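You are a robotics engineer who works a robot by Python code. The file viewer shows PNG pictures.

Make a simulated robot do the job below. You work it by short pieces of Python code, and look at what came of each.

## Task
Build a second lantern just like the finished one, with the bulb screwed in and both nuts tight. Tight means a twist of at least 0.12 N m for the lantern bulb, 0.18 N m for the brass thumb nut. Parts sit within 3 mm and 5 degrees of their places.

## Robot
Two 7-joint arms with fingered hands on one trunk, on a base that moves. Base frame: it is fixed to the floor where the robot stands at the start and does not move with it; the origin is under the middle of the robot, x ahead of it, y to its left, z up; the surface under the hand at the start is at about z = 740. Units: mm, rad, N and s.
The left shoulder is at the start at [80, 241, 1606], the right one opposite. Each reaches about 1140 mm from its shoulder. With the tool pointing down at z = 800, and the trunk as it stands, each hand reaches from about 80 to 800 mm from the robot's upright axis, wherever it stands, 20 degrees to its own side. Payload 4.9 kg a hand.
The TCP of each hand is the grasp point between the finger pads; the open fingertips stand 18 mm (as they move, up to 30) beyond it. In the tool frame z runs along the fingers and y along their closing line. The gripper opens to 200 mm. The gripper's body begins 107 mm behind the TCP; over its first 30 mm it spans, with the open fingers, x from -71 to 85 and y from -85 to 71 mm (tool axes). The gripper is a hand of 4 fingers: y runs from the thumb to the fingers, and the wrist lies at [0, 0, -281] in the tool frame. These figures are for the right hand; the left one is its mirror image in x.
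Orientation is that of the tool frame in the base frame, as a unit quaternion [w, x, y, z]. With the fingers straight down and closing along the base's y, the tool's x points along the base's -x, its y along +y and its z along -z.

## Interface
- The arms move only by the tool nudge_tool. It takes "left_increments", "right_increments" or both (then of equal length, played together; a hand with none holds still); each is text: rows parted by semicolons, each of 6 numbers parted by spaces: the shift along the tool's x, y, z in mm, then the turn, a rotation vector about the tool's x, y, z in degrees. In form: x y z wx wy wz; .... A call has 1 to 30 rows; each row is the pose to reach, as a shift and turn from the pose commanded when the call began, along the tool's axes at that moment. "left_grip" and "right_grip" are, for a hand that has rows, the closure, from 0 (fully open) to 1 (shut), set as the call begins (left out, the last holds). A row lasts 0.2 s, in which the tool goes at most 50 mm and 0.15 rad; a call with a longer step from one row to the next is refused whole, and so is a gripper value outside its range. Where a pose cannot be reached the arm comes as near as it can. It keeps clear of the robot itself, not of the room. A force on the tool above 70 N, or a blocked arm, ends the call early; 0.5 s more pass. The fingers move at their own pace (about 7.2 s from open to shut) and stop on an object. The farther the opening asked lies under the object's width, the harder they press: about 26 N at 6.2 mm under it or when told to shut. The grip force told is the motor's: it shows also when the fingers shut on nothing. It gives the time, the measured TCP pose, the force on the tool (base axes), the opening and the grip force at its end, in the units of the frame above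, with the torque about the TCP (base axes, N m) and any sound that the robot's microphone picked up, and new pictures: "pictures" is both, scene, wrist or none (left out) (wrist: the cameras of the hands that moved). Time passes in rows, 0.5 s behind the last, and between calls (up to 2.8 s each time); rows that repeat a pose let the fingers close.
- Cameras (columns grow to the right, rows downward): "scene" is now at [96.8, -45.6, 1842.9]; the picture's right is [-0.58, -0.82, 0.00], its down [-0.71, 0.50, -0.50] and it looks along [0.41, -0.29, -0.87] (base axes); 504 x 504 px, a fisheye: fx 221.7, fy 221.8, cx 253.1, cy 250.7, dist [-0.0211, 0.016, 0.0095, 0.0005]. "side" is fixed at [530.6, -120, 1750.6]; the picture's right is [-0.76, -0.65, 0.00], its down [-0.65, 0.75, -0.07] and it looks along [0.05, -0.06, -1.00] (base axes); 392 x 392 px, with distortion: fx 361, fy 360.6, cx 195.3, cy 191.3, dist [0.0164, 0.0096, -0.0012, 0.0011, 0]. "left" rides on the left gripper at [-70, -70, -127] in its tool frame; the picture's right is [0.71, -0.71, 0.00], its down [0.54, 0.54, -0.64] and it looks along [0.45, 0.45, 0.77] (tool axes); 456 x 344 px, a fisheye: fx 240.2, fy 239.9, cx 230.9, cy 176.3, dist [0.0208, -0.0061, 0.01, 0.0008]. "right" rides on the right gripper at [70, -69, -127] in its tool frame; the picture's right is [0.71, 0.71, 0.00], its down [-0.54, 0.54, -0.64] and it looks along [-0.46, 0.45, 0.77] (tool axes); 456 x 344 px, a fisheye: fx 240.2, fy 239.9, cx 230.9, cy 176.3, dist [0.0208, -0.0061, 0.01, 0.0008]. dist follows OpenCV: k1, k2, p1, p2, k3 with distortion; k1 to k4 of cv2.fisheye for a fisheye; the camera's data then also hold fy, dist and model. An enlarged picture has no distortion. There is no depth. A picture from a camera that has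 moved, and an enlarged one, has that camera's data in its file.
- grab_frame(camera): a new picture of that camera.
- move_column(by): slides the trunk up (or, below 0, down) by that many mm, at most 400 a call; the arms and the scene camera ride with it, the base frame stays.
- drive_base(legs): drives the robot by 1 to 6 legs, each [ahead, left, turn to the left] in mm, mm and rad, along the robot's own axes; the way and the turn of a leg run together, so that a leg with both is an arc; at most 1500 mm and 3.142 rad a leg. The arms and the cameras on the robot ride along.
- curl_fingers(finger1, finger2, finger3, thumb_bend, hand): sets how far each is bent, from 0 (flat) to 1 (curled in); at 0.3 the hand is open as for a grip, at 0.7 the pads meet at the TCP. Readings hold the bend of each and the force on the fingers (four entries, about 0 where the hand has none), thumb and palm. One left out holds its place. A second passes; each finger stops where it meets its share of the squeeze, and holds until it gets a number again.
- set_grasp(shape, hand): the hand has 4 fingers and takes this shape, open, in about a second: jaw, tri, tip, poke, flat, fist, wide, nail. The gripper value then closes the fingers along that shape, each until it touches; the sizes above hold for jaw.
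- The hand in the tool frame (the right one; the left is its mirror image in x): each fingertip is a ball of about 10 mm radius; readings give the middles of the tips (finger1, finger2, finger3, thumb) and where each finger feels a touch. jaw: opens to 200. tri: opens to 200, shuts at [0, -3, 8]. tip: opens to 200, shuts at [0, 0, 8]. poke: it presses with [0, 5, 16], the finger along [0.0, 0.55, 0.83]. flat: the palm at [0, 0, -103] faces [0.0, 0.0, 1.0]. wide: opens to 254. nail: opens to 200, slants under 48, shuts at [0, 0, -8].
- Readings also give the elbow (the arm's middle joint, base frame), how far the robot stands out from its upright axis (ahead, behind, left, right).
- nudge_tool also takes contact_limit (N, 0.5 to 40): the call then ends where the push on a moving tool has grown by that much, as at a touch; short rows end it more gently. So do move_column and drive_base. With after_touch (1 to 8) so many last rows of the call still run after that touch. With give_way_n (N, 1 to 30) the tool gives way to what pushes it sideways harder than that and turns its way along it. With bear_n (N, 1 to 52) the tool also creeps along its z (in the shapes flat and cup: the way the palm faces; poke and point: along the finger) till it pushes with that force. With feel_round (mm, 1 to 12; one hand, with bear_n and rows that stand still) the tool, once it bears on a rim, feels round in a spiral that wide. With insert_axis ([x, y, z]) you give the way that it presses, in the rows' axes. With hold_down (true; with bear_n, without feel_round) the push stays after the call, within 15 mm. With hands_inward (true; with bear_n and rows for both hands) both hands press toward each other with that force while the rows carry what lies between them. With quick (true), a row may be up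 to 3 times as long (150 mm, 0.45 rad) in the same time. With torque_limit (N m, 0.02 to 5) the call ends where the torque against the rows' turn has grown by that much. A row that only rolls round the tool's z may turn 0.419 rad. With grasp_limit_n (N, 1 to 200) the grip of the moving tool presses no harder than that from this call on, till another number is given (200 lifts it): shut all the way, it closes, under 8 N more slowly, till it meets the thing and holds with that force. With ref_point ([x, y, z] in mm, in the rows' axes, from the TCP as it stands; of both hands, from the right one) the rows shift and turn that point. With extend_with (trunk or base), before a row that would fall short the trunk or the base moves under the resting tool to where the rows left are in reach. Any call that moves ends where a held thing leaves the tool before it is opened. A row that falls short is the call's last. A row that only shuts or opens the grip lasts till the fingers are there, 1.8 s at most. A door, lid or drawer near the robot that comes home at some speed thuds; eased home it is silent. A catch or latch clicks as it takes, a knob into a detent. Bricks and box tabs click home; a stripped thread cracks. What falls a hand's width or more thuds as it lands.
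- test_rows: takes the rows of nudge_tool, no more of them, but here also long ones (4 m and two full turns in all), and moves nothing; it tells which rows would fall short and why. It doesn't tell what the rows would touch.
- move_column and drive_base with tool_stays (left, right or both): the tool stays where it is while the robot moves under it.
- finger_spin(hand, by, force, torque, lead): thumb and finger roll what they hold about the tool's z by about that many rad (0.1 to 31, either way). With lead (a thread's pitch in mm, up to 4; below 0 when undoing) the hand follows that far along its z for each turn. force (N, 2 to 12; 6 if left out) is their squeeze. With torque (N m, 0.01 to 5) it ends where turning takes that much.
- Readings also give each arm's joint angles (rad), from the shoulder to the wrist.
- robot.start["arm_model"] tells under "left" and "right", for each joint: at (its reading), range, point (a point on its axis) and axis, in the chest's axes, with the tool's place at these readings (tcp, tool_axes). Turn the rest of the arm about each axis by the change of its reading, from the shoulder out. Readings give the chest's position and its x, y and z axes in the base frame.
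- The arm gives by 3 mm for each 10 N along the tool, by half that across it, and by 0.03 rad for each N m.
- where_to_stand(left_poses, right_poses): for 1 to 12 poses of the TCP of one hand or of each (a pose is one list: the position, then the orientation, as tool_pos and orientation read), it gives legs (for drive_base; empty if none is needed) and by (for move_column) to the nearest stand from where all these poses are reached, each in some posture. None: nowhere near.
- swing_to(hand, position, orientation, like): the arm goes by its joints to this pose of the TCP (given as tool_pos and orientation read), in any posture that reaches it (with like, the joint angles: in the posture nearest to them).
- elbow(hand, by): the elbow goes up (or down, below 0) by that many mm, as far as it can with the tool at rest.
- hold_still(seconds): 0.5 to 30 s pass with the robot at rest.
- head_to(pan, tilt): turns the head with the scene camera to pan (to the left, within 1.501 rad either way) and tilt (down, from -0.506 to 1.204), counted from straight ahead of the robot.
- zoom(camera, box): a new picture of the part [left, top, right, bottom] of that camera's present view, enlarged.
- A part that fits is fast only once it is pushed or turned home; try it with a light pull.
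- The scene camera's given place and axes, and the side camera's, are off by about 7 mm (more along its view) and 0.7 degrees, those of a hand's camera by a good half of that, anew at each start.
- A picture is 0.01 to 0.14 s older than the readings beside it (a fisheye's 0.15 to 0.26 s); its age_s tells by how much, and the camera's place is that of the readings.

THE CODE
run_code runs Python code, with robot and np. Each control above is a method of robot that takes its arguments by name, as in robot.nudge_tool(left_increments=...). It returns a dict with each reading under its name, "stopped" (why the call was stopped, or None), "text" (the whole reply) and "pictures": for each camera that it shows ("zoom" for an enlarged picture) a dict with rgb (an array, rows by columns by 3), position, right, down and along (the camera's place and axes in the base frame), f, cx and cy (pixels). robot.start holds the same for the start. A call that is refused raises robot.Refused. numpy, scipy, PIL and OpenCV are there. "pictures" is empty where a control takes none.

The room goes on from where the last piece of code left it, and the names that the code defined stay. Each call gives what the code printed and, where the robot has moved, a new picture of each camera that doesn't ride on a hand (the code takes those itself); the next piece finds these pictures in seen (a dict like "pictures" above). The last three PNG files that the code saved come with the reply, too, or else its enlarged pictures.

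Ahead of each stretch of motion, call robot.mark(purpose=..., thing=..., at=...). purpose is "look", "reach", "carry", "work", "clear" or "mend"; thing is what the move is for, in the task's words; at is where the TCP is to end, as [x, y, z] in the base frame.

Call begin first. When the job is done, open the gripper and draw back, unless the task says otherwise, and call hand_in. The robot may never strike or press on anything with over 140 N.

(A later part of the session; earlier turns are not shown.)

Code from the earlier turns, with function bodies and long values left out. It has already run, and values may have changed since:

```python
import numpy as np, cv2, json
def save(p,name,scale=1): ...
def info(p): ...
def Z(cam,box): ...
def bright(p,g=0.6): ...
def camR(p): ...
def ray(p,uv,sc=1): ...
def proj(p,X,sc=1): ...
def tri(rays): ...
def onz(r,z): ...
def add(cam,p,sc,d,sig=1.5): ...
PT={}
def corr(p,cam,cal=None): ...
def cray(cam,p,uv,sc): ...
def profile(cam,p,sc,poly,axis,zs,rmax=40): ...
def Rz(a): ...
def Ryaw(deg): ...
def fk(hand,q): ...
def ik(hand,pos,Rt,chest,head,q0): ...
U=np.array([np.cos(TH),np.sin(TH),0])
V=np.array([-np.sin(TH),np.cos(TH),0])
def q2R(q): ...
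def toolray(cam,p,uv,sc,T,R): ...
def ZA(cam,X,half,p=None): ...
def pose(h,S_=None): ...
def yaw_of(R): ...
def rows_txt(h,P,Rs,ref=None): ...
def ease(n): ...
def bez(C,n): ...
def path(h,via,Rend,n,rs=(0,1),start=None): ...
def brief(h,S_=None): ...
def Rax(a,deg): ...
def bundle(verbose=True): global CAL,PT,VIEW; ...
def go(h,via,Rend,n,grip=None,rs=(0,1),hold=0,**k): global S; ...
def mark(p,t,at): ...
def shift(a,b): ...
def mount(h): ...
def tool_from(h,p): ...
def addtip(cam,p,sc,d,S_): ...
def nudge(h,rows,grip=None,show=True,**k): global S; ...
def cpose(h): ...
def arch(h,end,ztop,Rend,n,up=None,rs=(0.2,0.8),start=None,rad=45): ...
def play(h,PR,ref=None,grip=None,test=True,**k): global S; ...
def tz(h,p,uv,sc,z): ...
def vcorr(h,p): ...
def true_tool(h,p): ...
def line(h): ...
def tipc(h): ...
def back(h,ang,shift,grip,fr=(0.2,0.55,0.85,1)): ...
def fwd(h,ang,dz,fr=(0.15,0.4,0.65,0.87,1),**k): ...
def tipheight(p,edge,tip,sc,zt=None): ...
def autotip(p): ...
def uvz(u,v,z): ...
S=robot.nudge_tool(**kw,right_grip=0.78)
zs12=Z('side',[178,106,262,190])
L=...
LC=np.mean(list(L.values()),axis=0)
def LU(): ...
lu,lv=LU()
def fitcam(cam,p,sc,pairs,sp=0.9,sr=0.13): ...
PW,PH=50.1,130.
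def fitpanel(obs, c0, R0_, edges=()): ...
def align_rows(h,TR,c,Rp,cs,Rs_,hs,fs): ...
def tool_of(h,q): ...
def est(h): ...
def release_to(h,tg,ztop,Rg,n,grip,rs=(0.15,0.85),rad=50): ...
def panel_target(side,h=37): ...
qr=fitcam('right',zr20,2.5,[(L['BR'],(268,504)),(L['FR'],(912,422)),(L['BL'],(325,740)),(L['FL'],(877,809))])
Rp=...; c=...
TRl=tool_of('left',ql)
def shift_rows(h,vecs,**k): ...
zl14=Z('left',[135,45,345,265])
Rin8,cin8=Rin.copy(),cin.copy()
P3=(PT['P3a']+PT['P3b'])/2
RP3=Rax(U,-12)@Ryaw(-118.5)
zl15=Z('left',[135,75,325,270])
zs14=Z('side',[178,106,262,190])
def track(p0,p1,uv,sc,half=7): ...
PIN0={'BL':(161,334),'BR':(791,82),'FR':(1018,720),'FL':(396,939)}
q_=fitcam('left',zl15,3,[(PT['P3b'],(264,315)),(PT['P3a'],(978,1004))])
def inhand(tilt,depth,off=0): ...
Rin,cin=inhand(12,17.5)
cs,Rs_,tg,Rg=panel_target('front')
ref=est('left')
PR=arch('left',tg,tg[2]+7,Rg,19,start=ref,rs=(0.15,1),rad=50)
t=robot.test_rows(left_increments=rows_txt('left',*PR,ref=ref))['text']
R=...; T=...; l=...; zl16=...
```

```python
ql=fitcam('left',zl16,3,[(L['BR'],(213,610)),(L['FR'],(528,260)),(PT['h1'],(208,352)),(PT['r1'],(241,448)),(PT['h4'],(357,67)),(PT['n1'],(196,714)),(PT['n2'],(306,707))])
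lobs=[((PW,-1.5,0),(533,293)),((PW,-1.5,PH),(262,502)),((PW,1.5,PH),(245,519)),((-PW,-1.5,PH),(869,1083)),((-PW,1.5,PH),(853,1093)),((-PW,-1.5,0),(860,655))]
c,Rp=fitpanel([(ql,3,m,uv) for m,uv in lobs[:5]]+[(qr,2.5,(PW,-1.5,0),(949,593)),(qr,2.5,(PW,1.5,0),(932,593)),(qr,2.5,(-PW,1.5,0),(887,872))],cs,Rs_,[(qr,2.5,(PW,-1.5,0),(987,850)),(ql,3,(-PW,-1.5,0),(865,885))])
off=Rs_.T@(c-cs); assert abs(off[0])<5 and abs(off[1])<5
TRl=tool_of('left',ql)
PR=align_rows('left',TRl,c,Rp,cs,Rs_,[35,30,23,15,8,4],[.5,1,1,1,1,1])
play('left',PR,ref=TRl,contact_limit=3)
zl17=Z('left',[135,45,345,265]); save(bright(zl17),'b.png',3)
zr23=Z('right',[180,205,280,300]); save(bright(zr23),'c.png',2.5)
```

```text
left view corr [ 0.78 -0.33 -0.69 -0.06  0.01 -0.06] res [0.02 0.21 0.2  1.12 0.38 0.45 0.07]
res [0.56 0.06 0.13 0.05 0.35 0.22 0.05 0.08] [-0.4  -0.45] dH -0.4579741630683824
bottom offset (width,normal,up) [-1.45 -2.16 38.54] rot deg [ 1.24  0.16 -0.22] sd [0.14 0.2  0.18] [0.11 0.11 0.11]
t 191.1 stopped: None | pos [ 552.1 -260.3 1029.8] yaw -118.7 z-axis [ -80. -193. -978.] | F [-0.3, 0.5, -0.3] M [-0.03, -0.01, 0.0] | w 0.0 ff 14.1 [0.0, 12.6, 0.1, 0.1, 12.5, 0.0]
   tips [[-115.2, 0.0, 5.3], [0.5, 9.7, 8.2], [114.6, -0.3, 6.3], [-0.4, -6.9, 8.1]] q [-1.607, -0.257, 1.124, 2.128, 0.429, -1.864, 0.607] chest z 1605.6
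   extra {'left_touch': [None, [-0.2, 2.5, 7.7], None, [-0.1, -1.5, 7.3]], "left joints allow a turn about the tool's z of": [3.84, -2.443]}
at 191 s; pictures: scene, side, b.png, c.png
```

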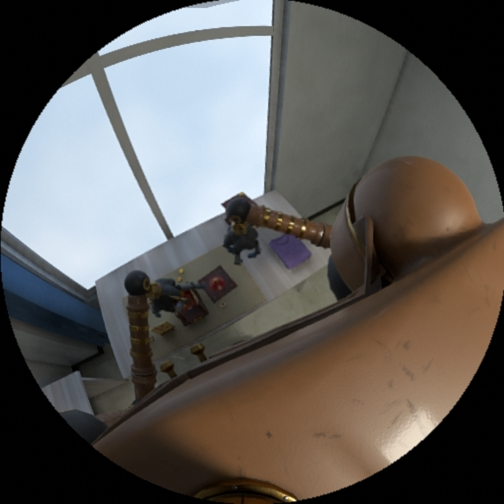

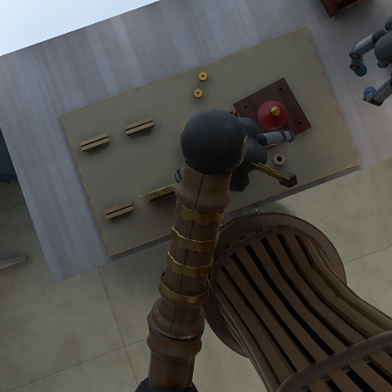

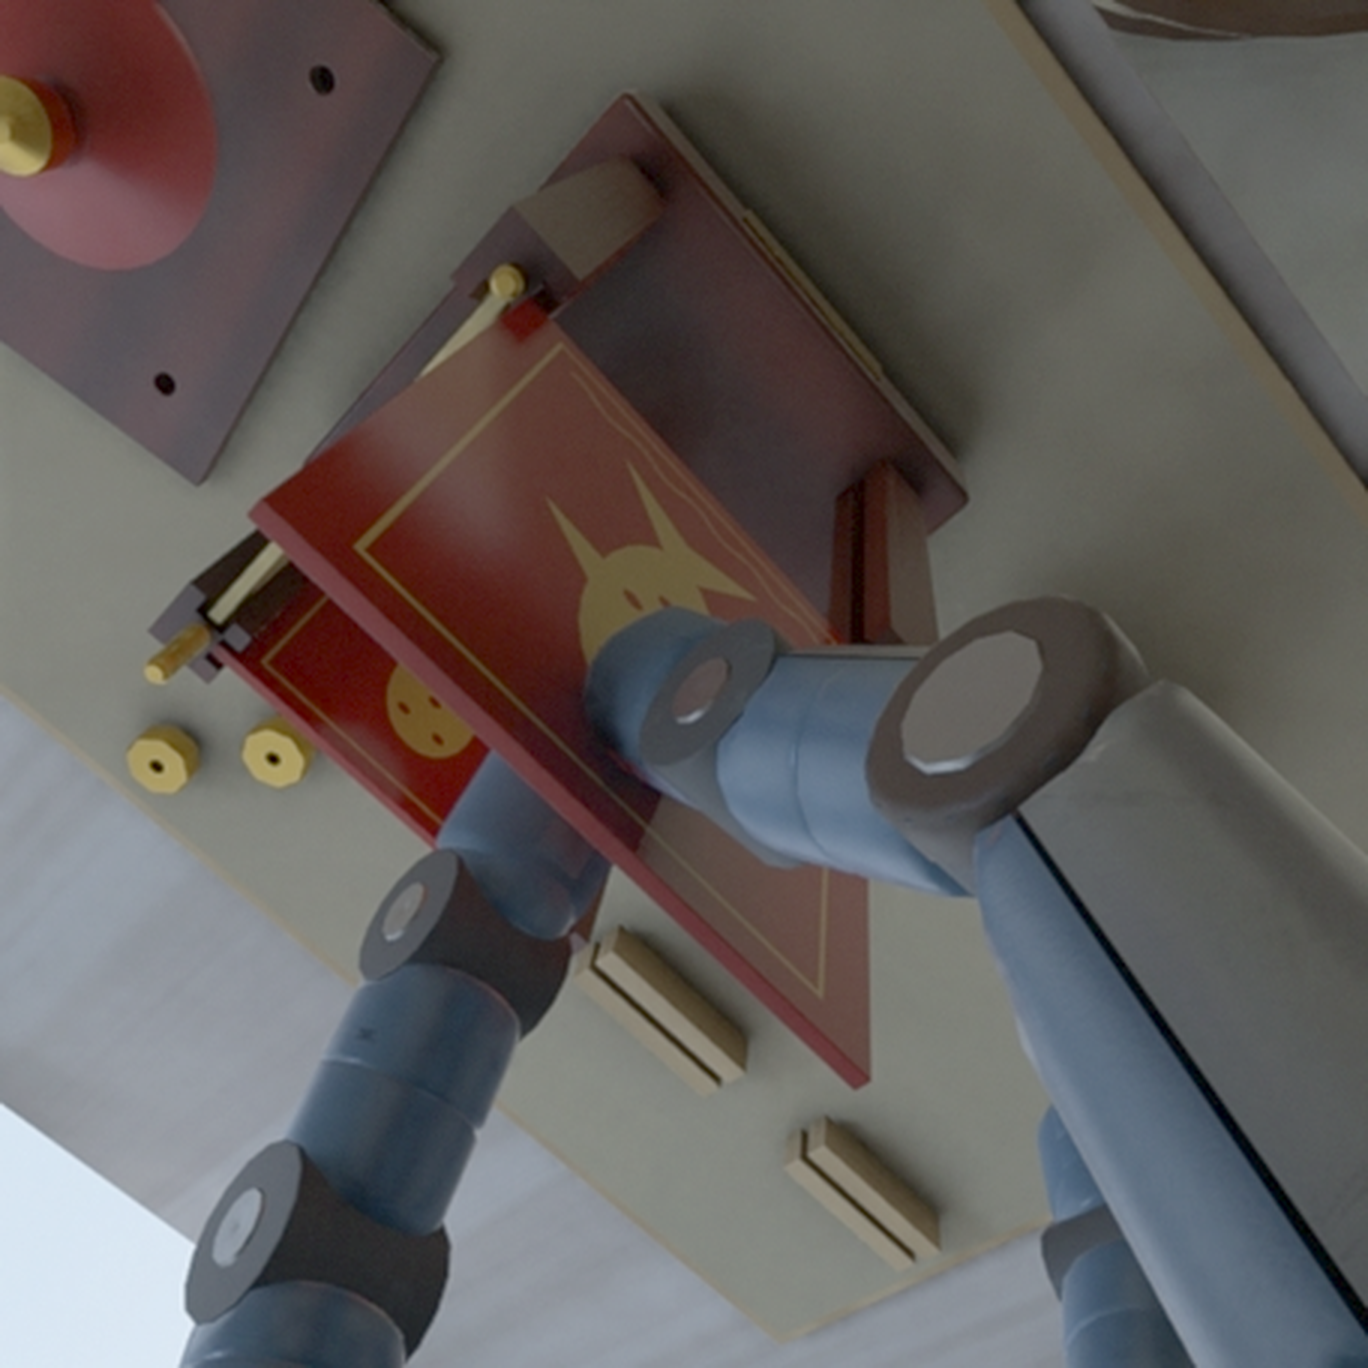

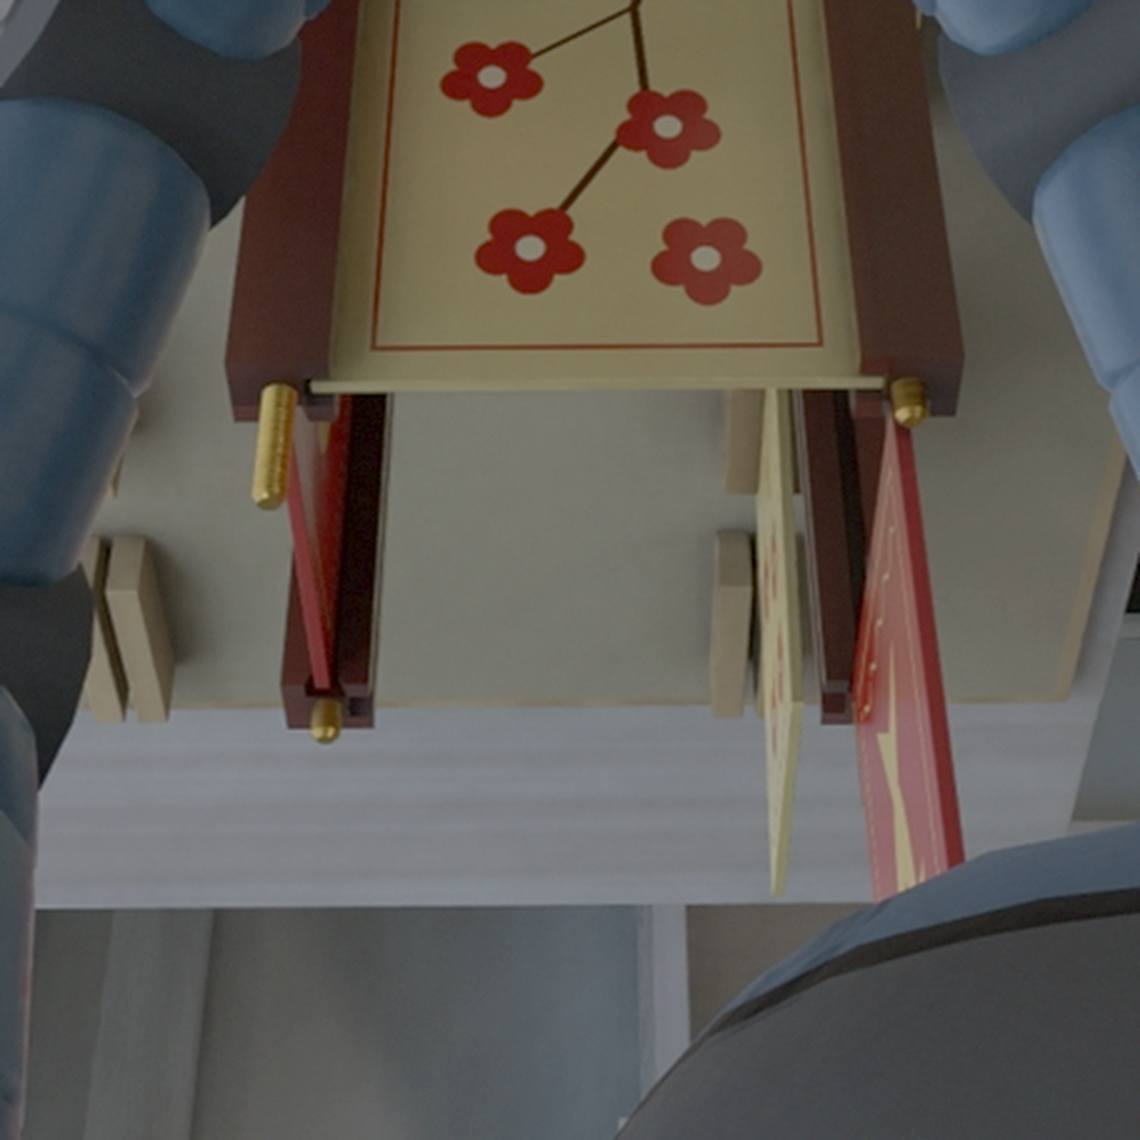

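```python
ql=fitcam('left',zl17,3,[(L['BR'],(154,675)),(L['FR'],(504,285)),(PT['h1'],(164,384)),(PT['h4'],(321,79)),(PT['n1'],(156,767)),(PT['n2'],(273,759))])
lobs=[((PW,-1.5,0),(533,294)),((PW,-1.5,PH),(265,498)),((PW,1.5,PH),(248,515)),((-PW,-1.5,PH),(872,1080)),((-PW,1.5,PH),(856,1090))]
c,Rp=fitpanel([(ql,3,m,uv) for m,uv in lobs]+[(qr,2.5,(-PW,1.5,0),(852,703))],cs,Rs_,[(qr,2.5,(PW,-1.5,0),(964,860)),(qr,2.5,(PW,-1.5,0),(912,435)),(qr,2.5,(-PW,1.5,0),(874,895)),(ql,3,(-PW,-1.5,0),(867,885))])
off=Rs_.T@(c-cs); assert abs(off[0])<1.5 and abs(off[1])<2.3
TRl=tool_of('left',ql)
hs=[3,1.5,-1,-4,-8,-15,-30,-50,-70,-90,-110,-122,-126.5,-128.5,-130,-131.5]
PR=align_rows('left',TRl,c,Rp,cs,Rs_,hs,[.6]+[1]*15)
play('left',PR,ref=TRl,contact_limit=4)
T,R,l=cpose('left'); print(PR[0][-1])
save(bright(l),'b.png',2)
```

```text
left view corr [ 0.23 -0.99 -1.01 -0.1   0.02  0.02] res [0.12 0.17 0.04 0.11 0.16 0.22]
res [0.7  0.17 0.02 0.11 0.43 0.53] [-0.44 -0.16  0.29 -0.51] dH -2.5918955183193932
bottom offset (width,normal,up) [0.19 1.15 4.77] rot deg [ 0.14  0.24 -0.35] sd [0.15 0.2  0.31] [0.12 0.12 0.11]
t 197.7 stopped: stopped in row 15 (left hand): the force on the tool changed by as much as was asked; the commanded pose now lies on the row's line, as far along as the tool got | pos [ 549.5 -259.9  898. ] yaw -118.3 z-axis [ -78. -195. -978.] | F [-0.3, 0.7, 0.9] M [0.02, 0.01, 0.02] | w 0.0 ff 13.6 [0.0, 12.9, 0.0, 0.0, 12.9, 0.1]
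   tips [[-115.2, 0.0, 5.3], [0.5, 9.7, 8.2], [114.6, -0.3, 6.3], [-0.4, -6.9, 8.1]] q [-1.559, -0.337, 0.956, 1.869, 0.433, -1.525, 0.611] chest z 1606.2
   extra {'left_touch': [None, [-0.7, 2.5, 7.9], None, [0.1, -1.0, 8.0]], "left joints allow a turn about the tool's z of": [3.84, -2.618], 'stopped in row 15 (left hand)': "the force on the tool changed by as much as was asked; the commanded pose now lies on the row's line, as far along as the tool got"}
   cam-pose [ 549.85 -259.43  899.61] yaw -118.24 z-axis [ -81. -193. -978.]
[ 549.1  -259.53  893.62]
at 198 s; pictures: scene, side, b.png
```

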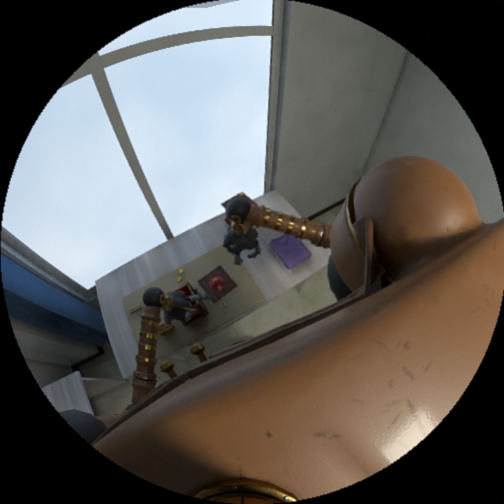

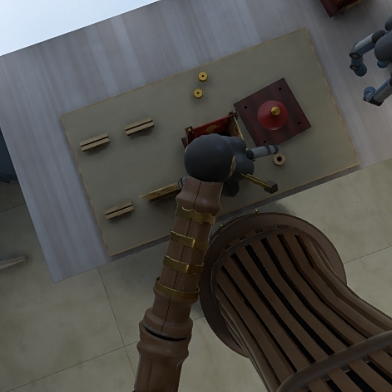

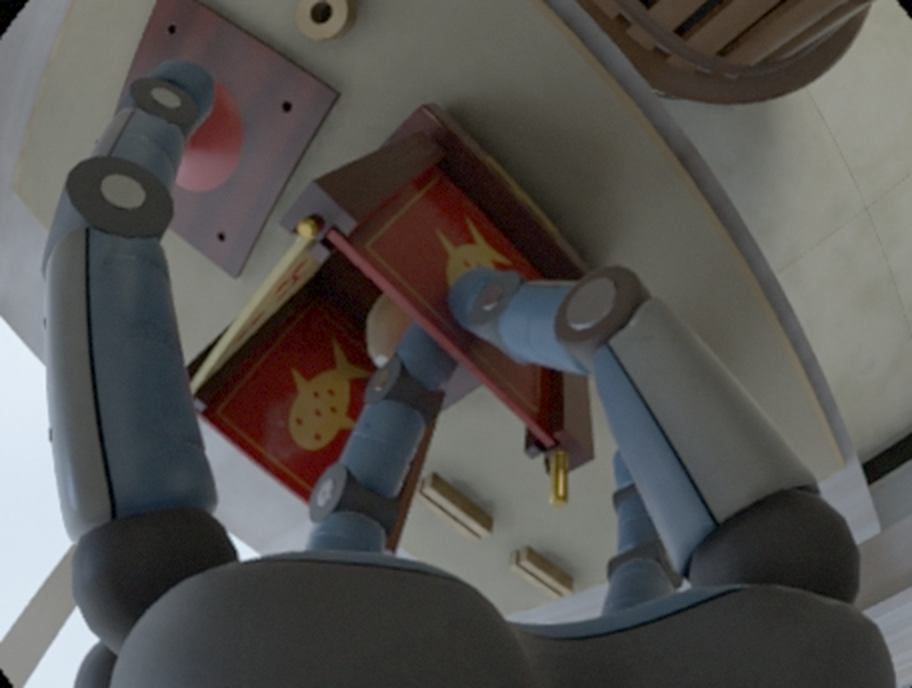

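```python
zc5=ZA('scene',uvz(617,150,850),38); save(bright(zc5),'a.png',2)
zs15=Z('side',[130,150,215,235]); save(bright(zs15),'b.png',2.5)
T,R=est('left'); X=T+R@np.array(S['left_fingertips'][2]); print(X@U,X@V,X[2],'P4b',PT['P4b']@U,PT['P4b']@V,S['left_bend'])
```

```text
606.7229640237305 145.37671960811852 868.7297295561688 P4b 616.3619885176604 154.7343052781246 [0.27, 0.7, 0.26, 0.7]
at 198 s; pictures: a.png, b.png
```

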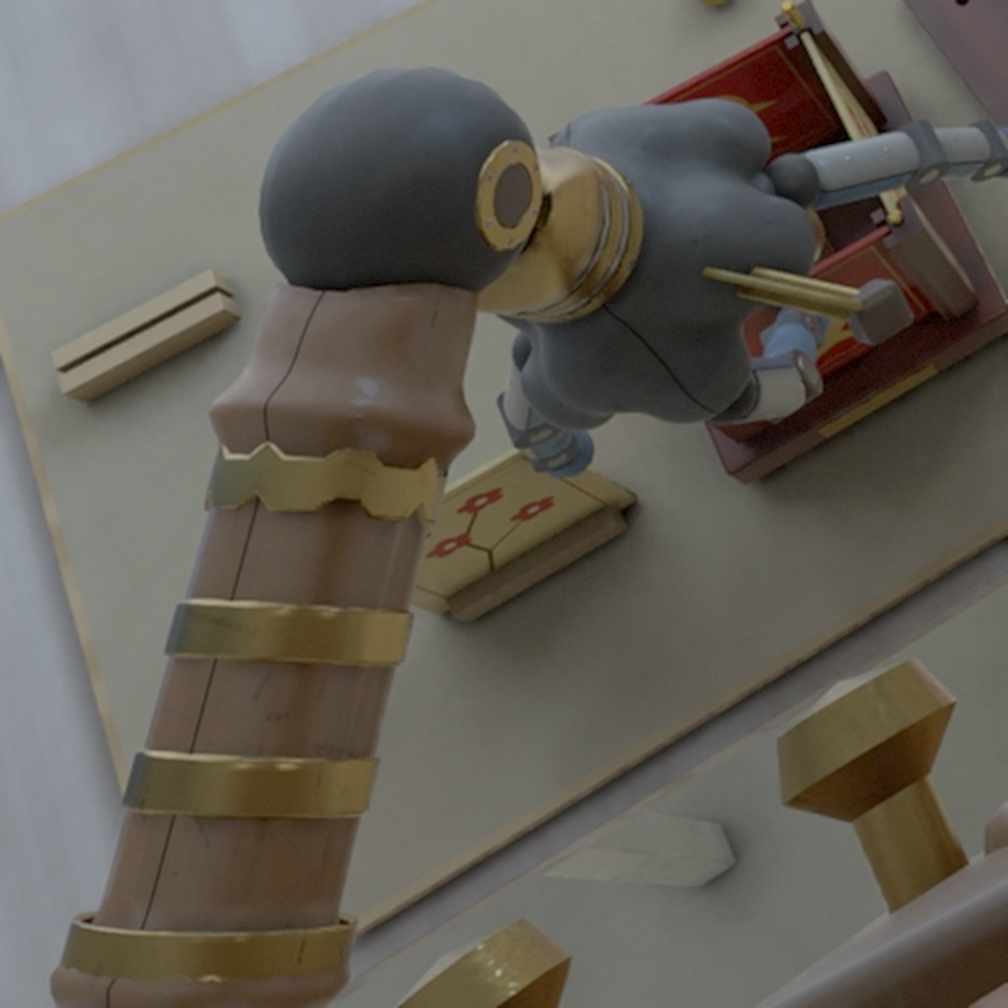

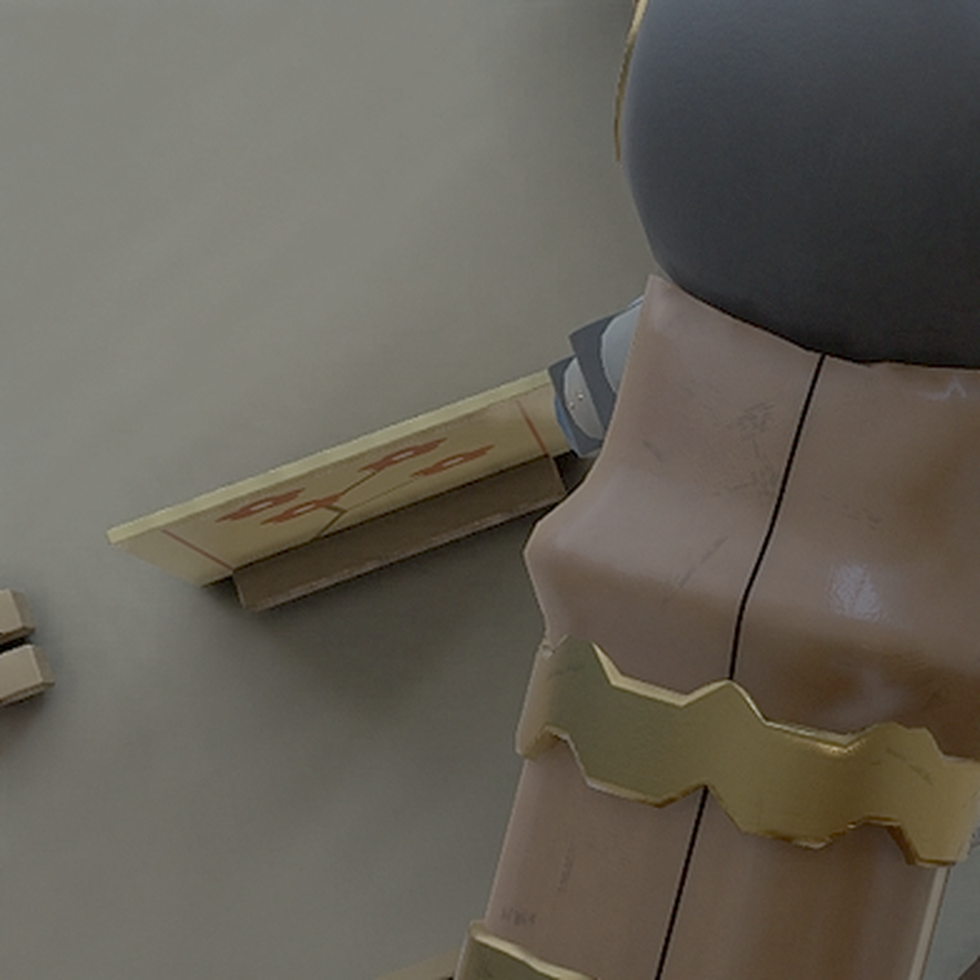

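```python
dP=onz(cray('side',zs15,(109,537),2.5),876.6)-PT['P4a']; print('P4 moved',dP@U,dP@V)
P4=(PT['P4a']+PT['P4b'])/2+dP
RP4=Rax(U,-32)@Ryaw(-118.5)
tg=P4+15*V+[0,0,-18]-RP4@[0,0.8,8]
ref=est('left'); PR=arch('left',tg,988,RP4,18,start=ref,rs=(0.2,0.7),rad=40)
t=robot.test_rows(left_increments=rows_txt('left',*PR,ref=ref))['text']; print(t); assert t.startswith('every')
mark('clear','fish panel',ref[0])
S=robot.curl_fingers(hand='left',finger2=0.645,thumb_bend=0.645); brief('left')
tp=np.array(S['left_fingertips']); assert tp[1,1]>17 and tp[3,1]<-17
mark('reach','blossom panel',tg)
play('left',PR,ref=ref,test=False)
T,R,l=cpose('left'); print(tg)
zl18=Z('left',[135,75,345,300]); save(bright(zl18),'b.png',3); save(bright(l),'a.png',2)
zc6=ZA('scene',uvz(617,150,870),38); save(bright(zc6),'c.png',2)
```

```text
P4 moved -0.014755230749678171 0.8155298110841185
every row is in reach
left fingertips at the last pose, as now bent (base frame): [[600.0, -185.0, 921.0], [654.0, -105.0, 858.0], [693.0, -14.0, 798.0], [640.0, -97.0, 858.0]]
t 198.9 stopped: None | pos [ 549.7 -258.4  898.7] yaw -118.3 z-axis [ -78. -192. -978.] | F [-0.1, 1.0, -0.1] M [0.01, 0.04, 0.0] | w 102.7 ff 0.0 [0.0, 0.1, 0.1, 0.0, 0.0, 0.0]
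   tips [[-115.2, 0.0, 5.3], [-0.2, 20.3, 8.1], [114.6, -0.3, 6.3], [0.0, -24.1, 8.0]] q [-1.557, -0.339, 0.953, 1.869, 0.435, -1.522, 0.611] chest z 1606.2
   extra {'left_mean force': [0.26, -0.1, 0.33], 'right_mean force': [0.21, 0.01, 0.08]}
t 203.3 stopped: None | pos [648.8 -95.9 864.8] yaw -118.6 z-axis [-256. -467. -846.] | F [0.8, -0.5, -0.8] M [0.01, 0.03, 0.01] | w 102.8 ff 0.0 [0.0, 0.0, 0.1, 0.0, 0.1, 0.0]
   tips [[-115.2, 0.0, 5.3], [0.0, 25.5, 8.0], [114.6, -0.3, 6.3], [-0.8, -24.6, 8.1]] q [-1.326, -0.449, 1.203, 1.597, 0.988, -1.429, -0.03] chest z 1607.5
   extra {"left joints allow a turn about the tool's z of": [3.142, -3.316]}
   cam-pose [647.36 -96.98 867.33] yaw -118.47 z-axis [-254. -468. -846.]
[648.13 -96.71 865.39]
at 203 s; pictures: scene, side, b.png, a.png, c.png
```

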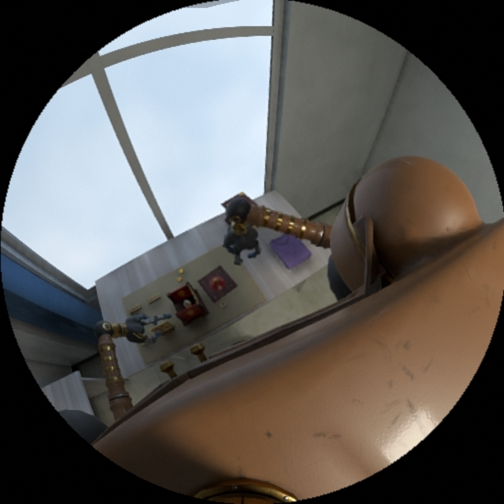

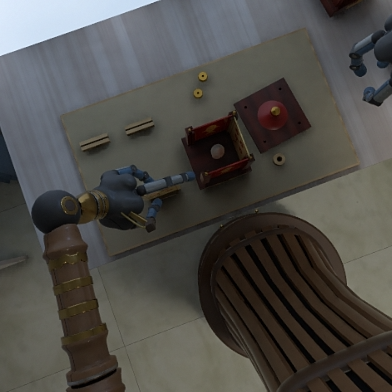

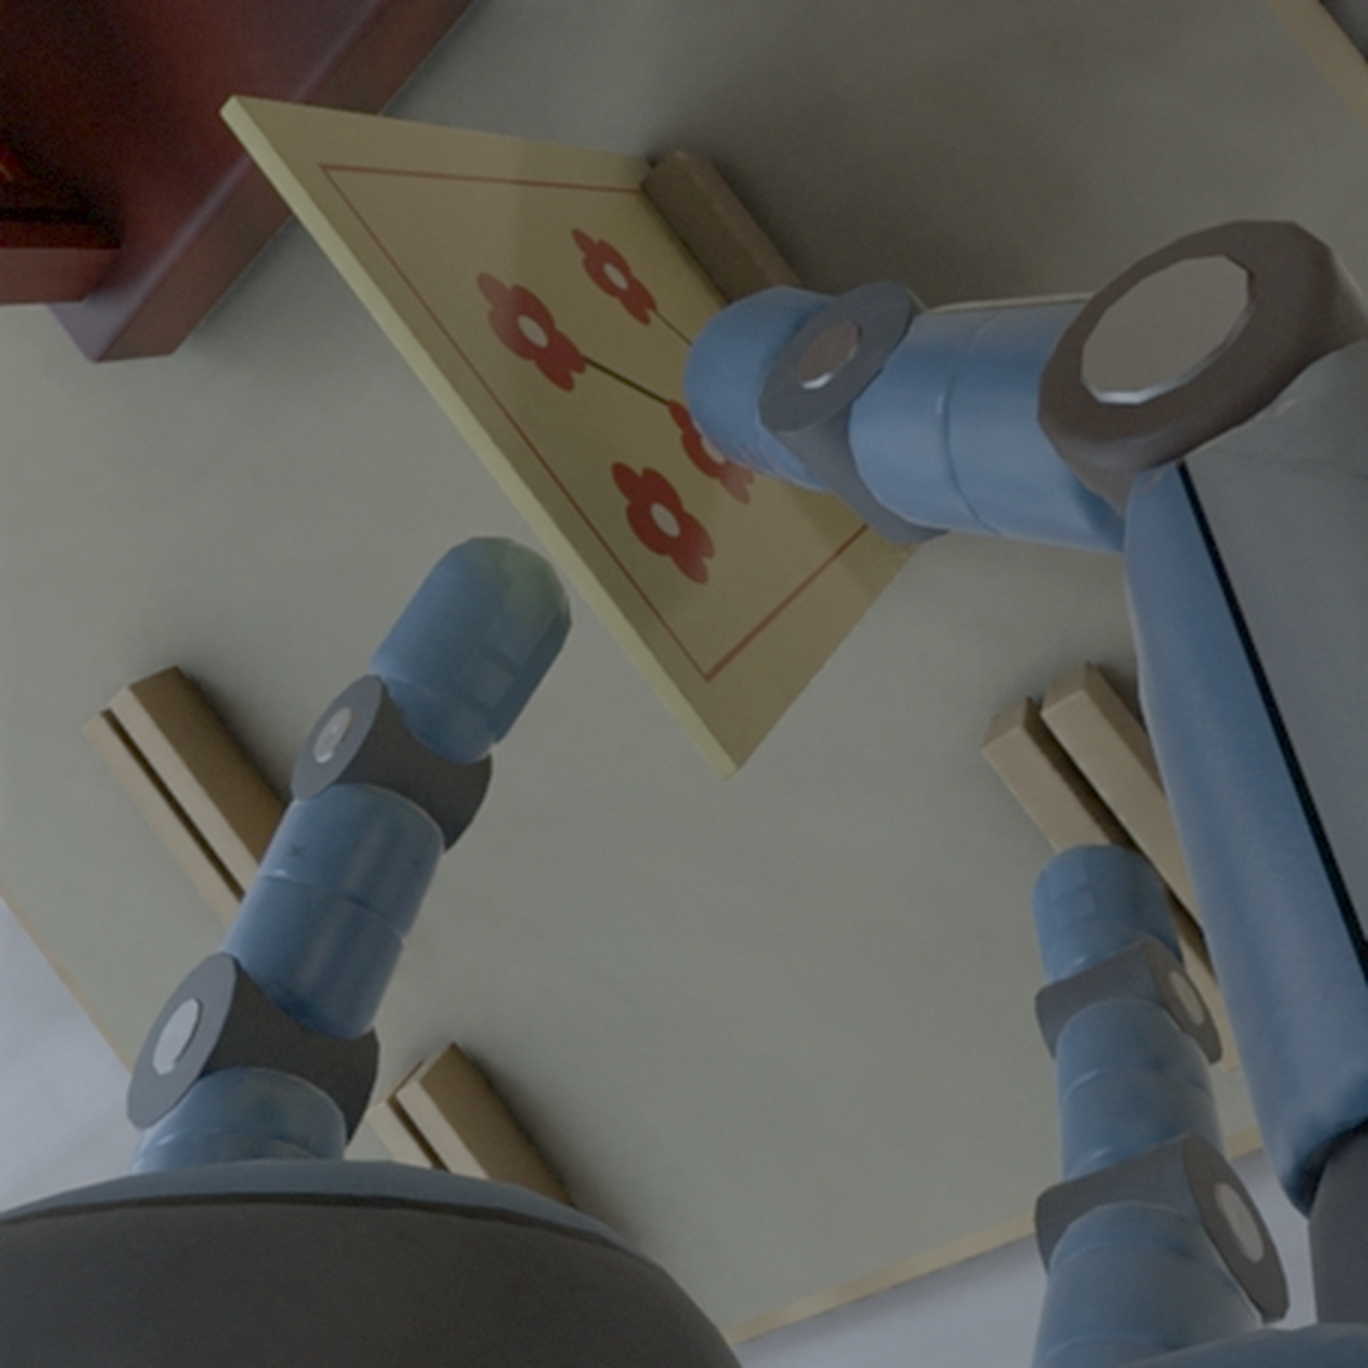

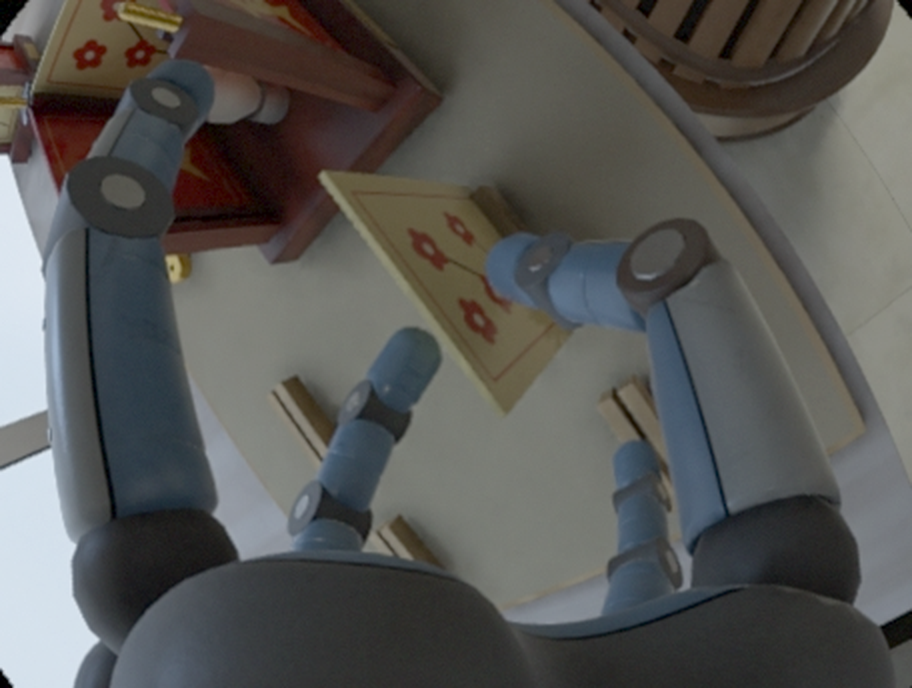

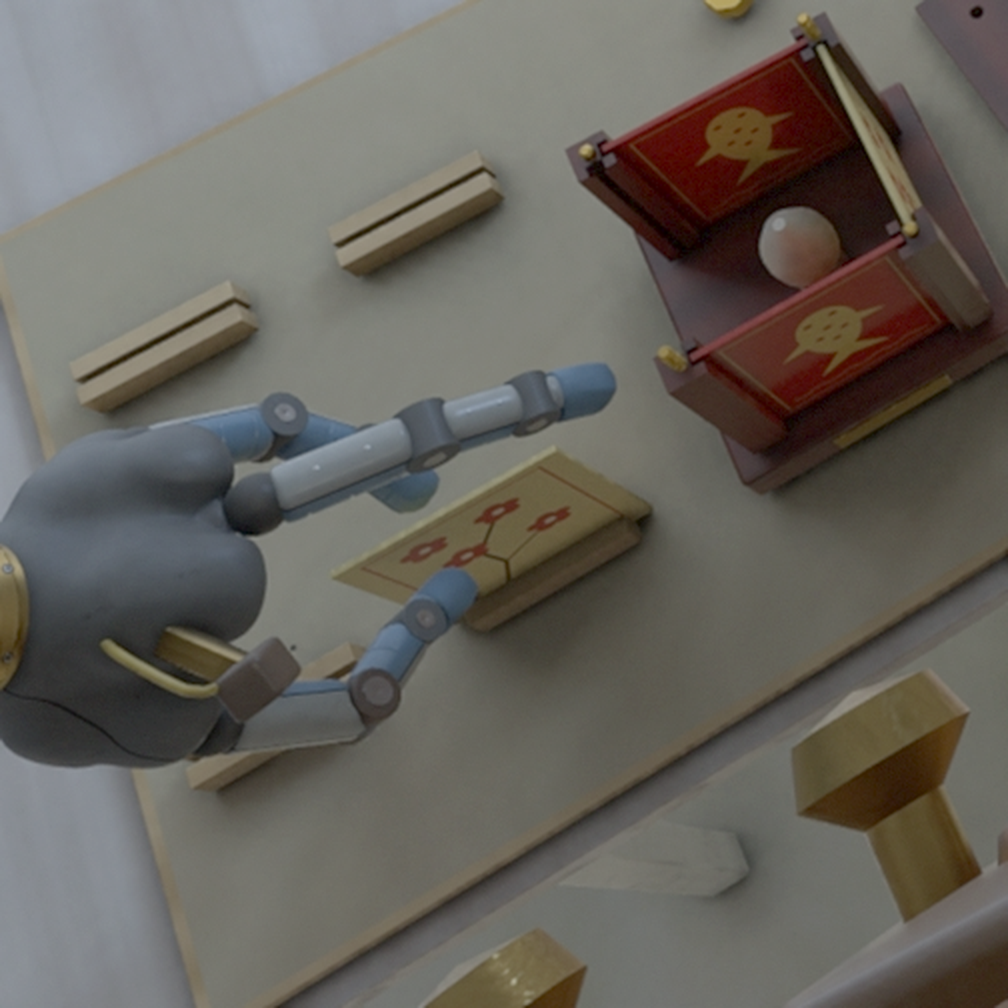

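```python
zs16=Z('side',[178,106,262,190]); print({k:track(zs12,zs16,uv,3) for k,uv in PIN0.items()})
Rin,cin=inhand(32,17.5,15); print(cin)
D=Rax(Rin[:,0],0.6); Rin=D@Rin; cin=np.array([0,1,8.])+D@(cin-[0,1,8.]); print(cin)
cs,Rs_,tg,Rg=panel_target('left',39)
ref=est('left'); PR=arch('left',tg,tg[2]+7,Rg,24,start=ref,rs=(0.22,1),rad=40)
t=robot.test_rows(left_increments=rows_txt('left',*PR,ref=ref))['text']; print(t); assert t.startswith('every')
# clearance of the panel's corners and the spare fingertips from the lantern on the way
for P_,R_ in zip(*PR):
    pts=[P_+R_@(cin+Rin@np.array([s*50,0,0])) for s in (1,-1)]+[P_+R_@np.array([s*115,0,6]) for s in (1,-1)]
    for X in pts:
        if X[2]<940 and max(abs((X-LC)@lu),abs((X-LC)@lv))<85: print('near',X)
S=robot.curl_fingers(hand='left',finger2=0.75,thumb_bend=0.75); brief('left')
zl19=Z('left',[135,75,345,300]); save(bright(zl19),'b.png',2)
```

```text
{'BL': ((161, 334), 0.99), 'BR': ((791, 82), 0.99), 'FR': ((1018, 720), 0.91), 'FL': ((396, 939), 0.94)}
[ 46.33  -2.12 110.18]
[ 46.35  -0.96 110.2 ]
every row is in reach
left fingertips at the last pose, as now bent (base frame): [[695.0, -282.0, 1120.0], [623.0, -213.0, 1058.0], [525.0, -186.0, 999.0], [599.0, -257.0, 1057.0]]
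t 204.6 stopped: None | pos [648.4 -96.  864.5] yaw -118.4 z-axis [-255. -469. -845.] | F [-2.4, 1.4, 0.4] M [0.03, 0.05, -0.04] | w 100.1 ff 4.0 [0.0, 3.8, 0.0, 0.0, 5.9, 0.0]
   tips [[-115.2, 0.0, 5.3], [-0.5, 13.8, 6.9], [114.6, -0.3, 6.3], [0.2, -4.8, 4.5]] q [-1.326, -0.449, 1.201, 1.597, 0.988, -1.429, -0.028] chest z 1607.5
   extra {'left_mean force': [-0.04, 0.25, 0.16], 'left_touch': [None, [-0.2, 7.1, 6.1], None, [0.2, 3.4, 5.1]], 'right_mean force': [0.2, -0.16, 0.23]}
at 205 s; pictures: scene, side, b.png
```

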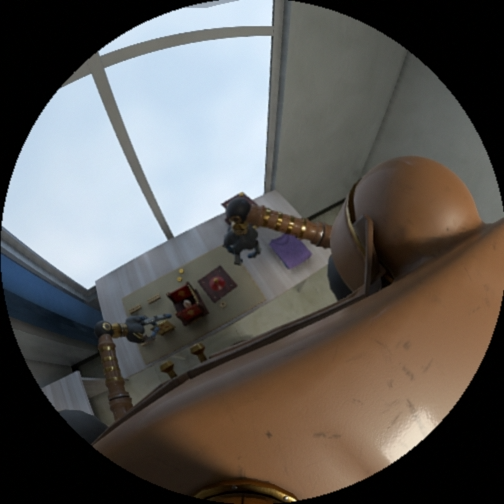

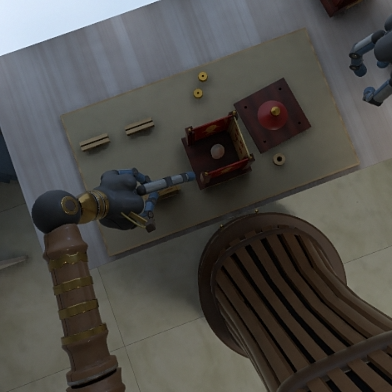

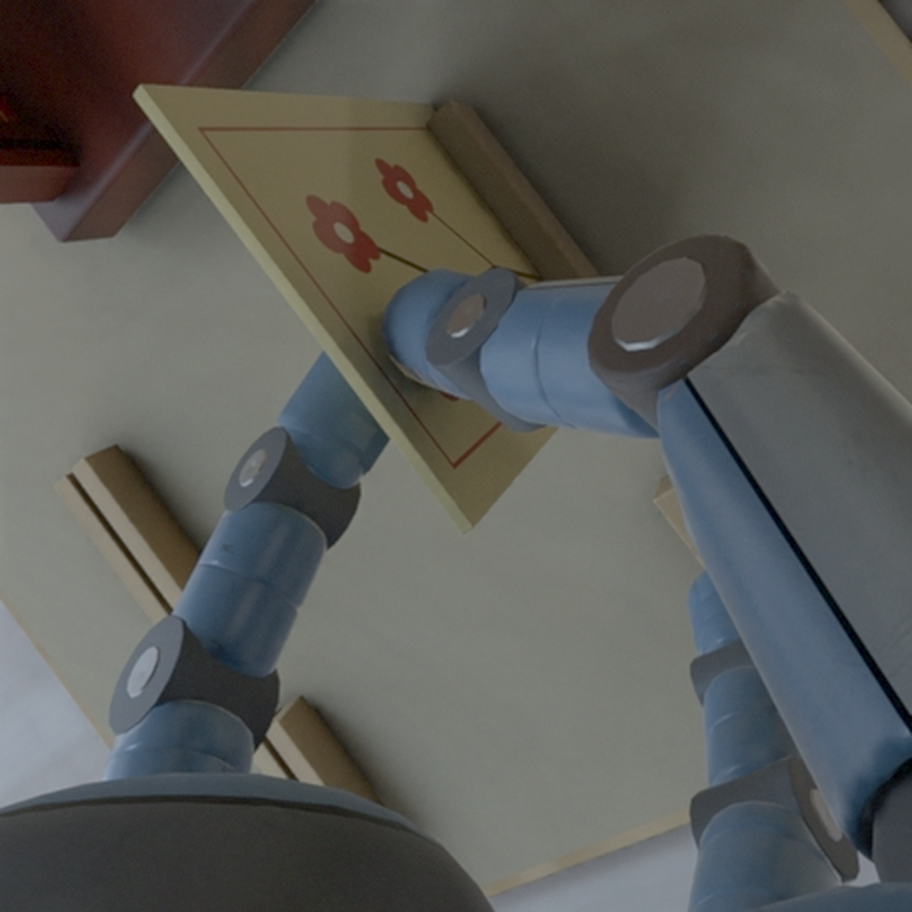

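```python
nudge('left',[[0]*6],grip=1,grasp_limit_n=14)
zl19=Z('left',[135,75,345,300]); save(bright(zl19),'b.png',2)
```

```text
t 205.3 stopped: None | pos [648.5 -97.3 866. ] yaw -118.6 z-axis [-256. -467. -846.] | F [-0.9, 0.4, 0.7] M [0.05, 0.0, -0.04] | w 7.9 ff 14.1 [0.0, 9.2, 0.1, 0.0, 9.2, 0.0]
   tips [[-130.5, 0.5, -0.5], [0.0, 12.1, 5.4], [131.4, 0.2, -1.4], [0.1, -4.8, 5.0]] q [-1.328, -0.449, 1.203, 1.599, 0.986, -1.431, -0.028] chest z 1607.5
   extra {'left_mean force': [-0.76, 1.07, 0.24], 'left_touch': [None, [-0.3, 5.1, 5.0], None, [0.7, 2.2, 4.6]], 'right_mean force': [-0.32, 0.13, -0.03], "left joints allow a turn about the tool's z of": [3.142, -3.316]}
at 205 s; pictures: scene, side, b.png
```

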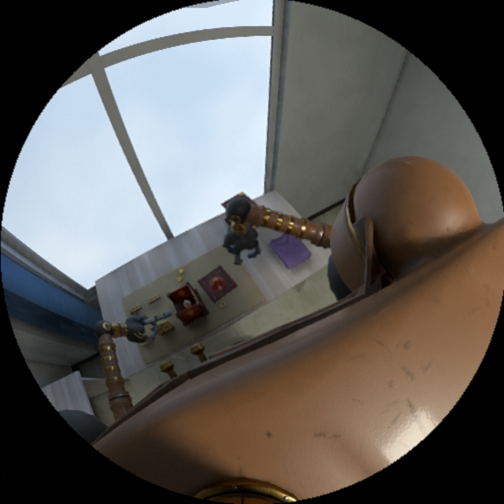

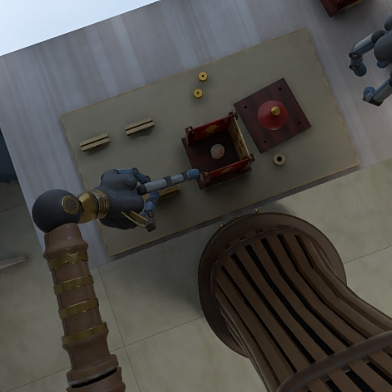

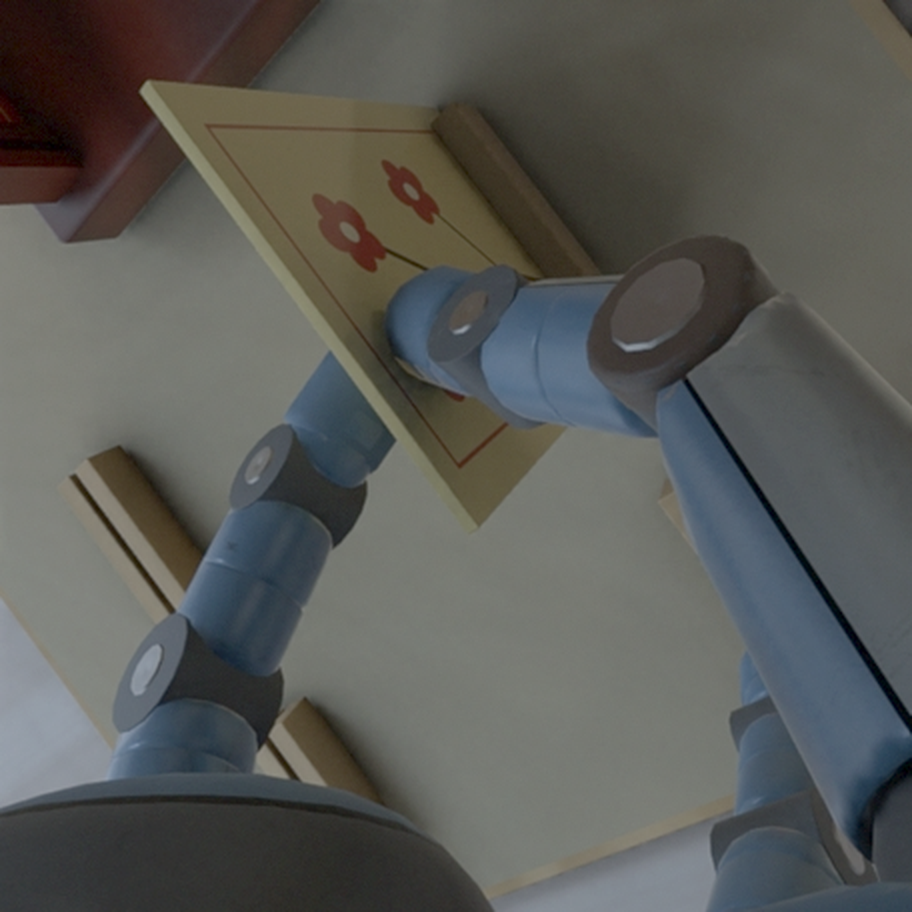

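```python
tg=tg+[0,0,3]-2*lv
mark('carry','blossom panel',tg-[0,0,170])
PR=arch('left',tg,tg[2]+7,Rg,24,start=ref,rs=(0.22,1),rad=40)
play('left',PR,ref=ref)
T,R,l=cpose('left')
zl20=Z('left',[135,45,345,265]); save(bright(zl20),'b.png',3)
zr24=Z('right',[180,205,280,300]); save(bright(zr24),'c.png',2.5)
zc7=ZA('scene',LC+[0,0,930]+30*lv,38); save(bright(zc7),'a.png',2)
```

```text
t 211.3 stopped: None | pos [ 605.1 -234.6 1067.3] yaw -28.7 z-axis [ 474. -227. -851.] | F [-0.1, -0.1, 0.3] M [0.01, 0.01, 0.01] | w 6.7 ff 14.1 [0.0, 9.3, 0.0, 0.1, 9.4, 0.0]
   tips [[-114.3, -0.5, 5.4], [-0.5, 13.0, 6.5], [115.5, 0.8, 7.0], [-0.6, -4.3, 5.2]] q [-0.798, -0.321, 0.264, 2.325, -0.204, -1.538, 2.03] chest z 1605.4
   extra {'left_touch': [None, [0.5, 6.8, 6.4], None, [0.1, 3.3, 5.9]], "left joints allow a turn about the tool's z of": [5.585, -1.047]}
   cam-pose [ 605.64 -235.26 1068.17] yaw -28.72 z-axis [ 472. -227. -852.]
at 211 s; pictures: scene, side, b.png, c.png, a.png
```

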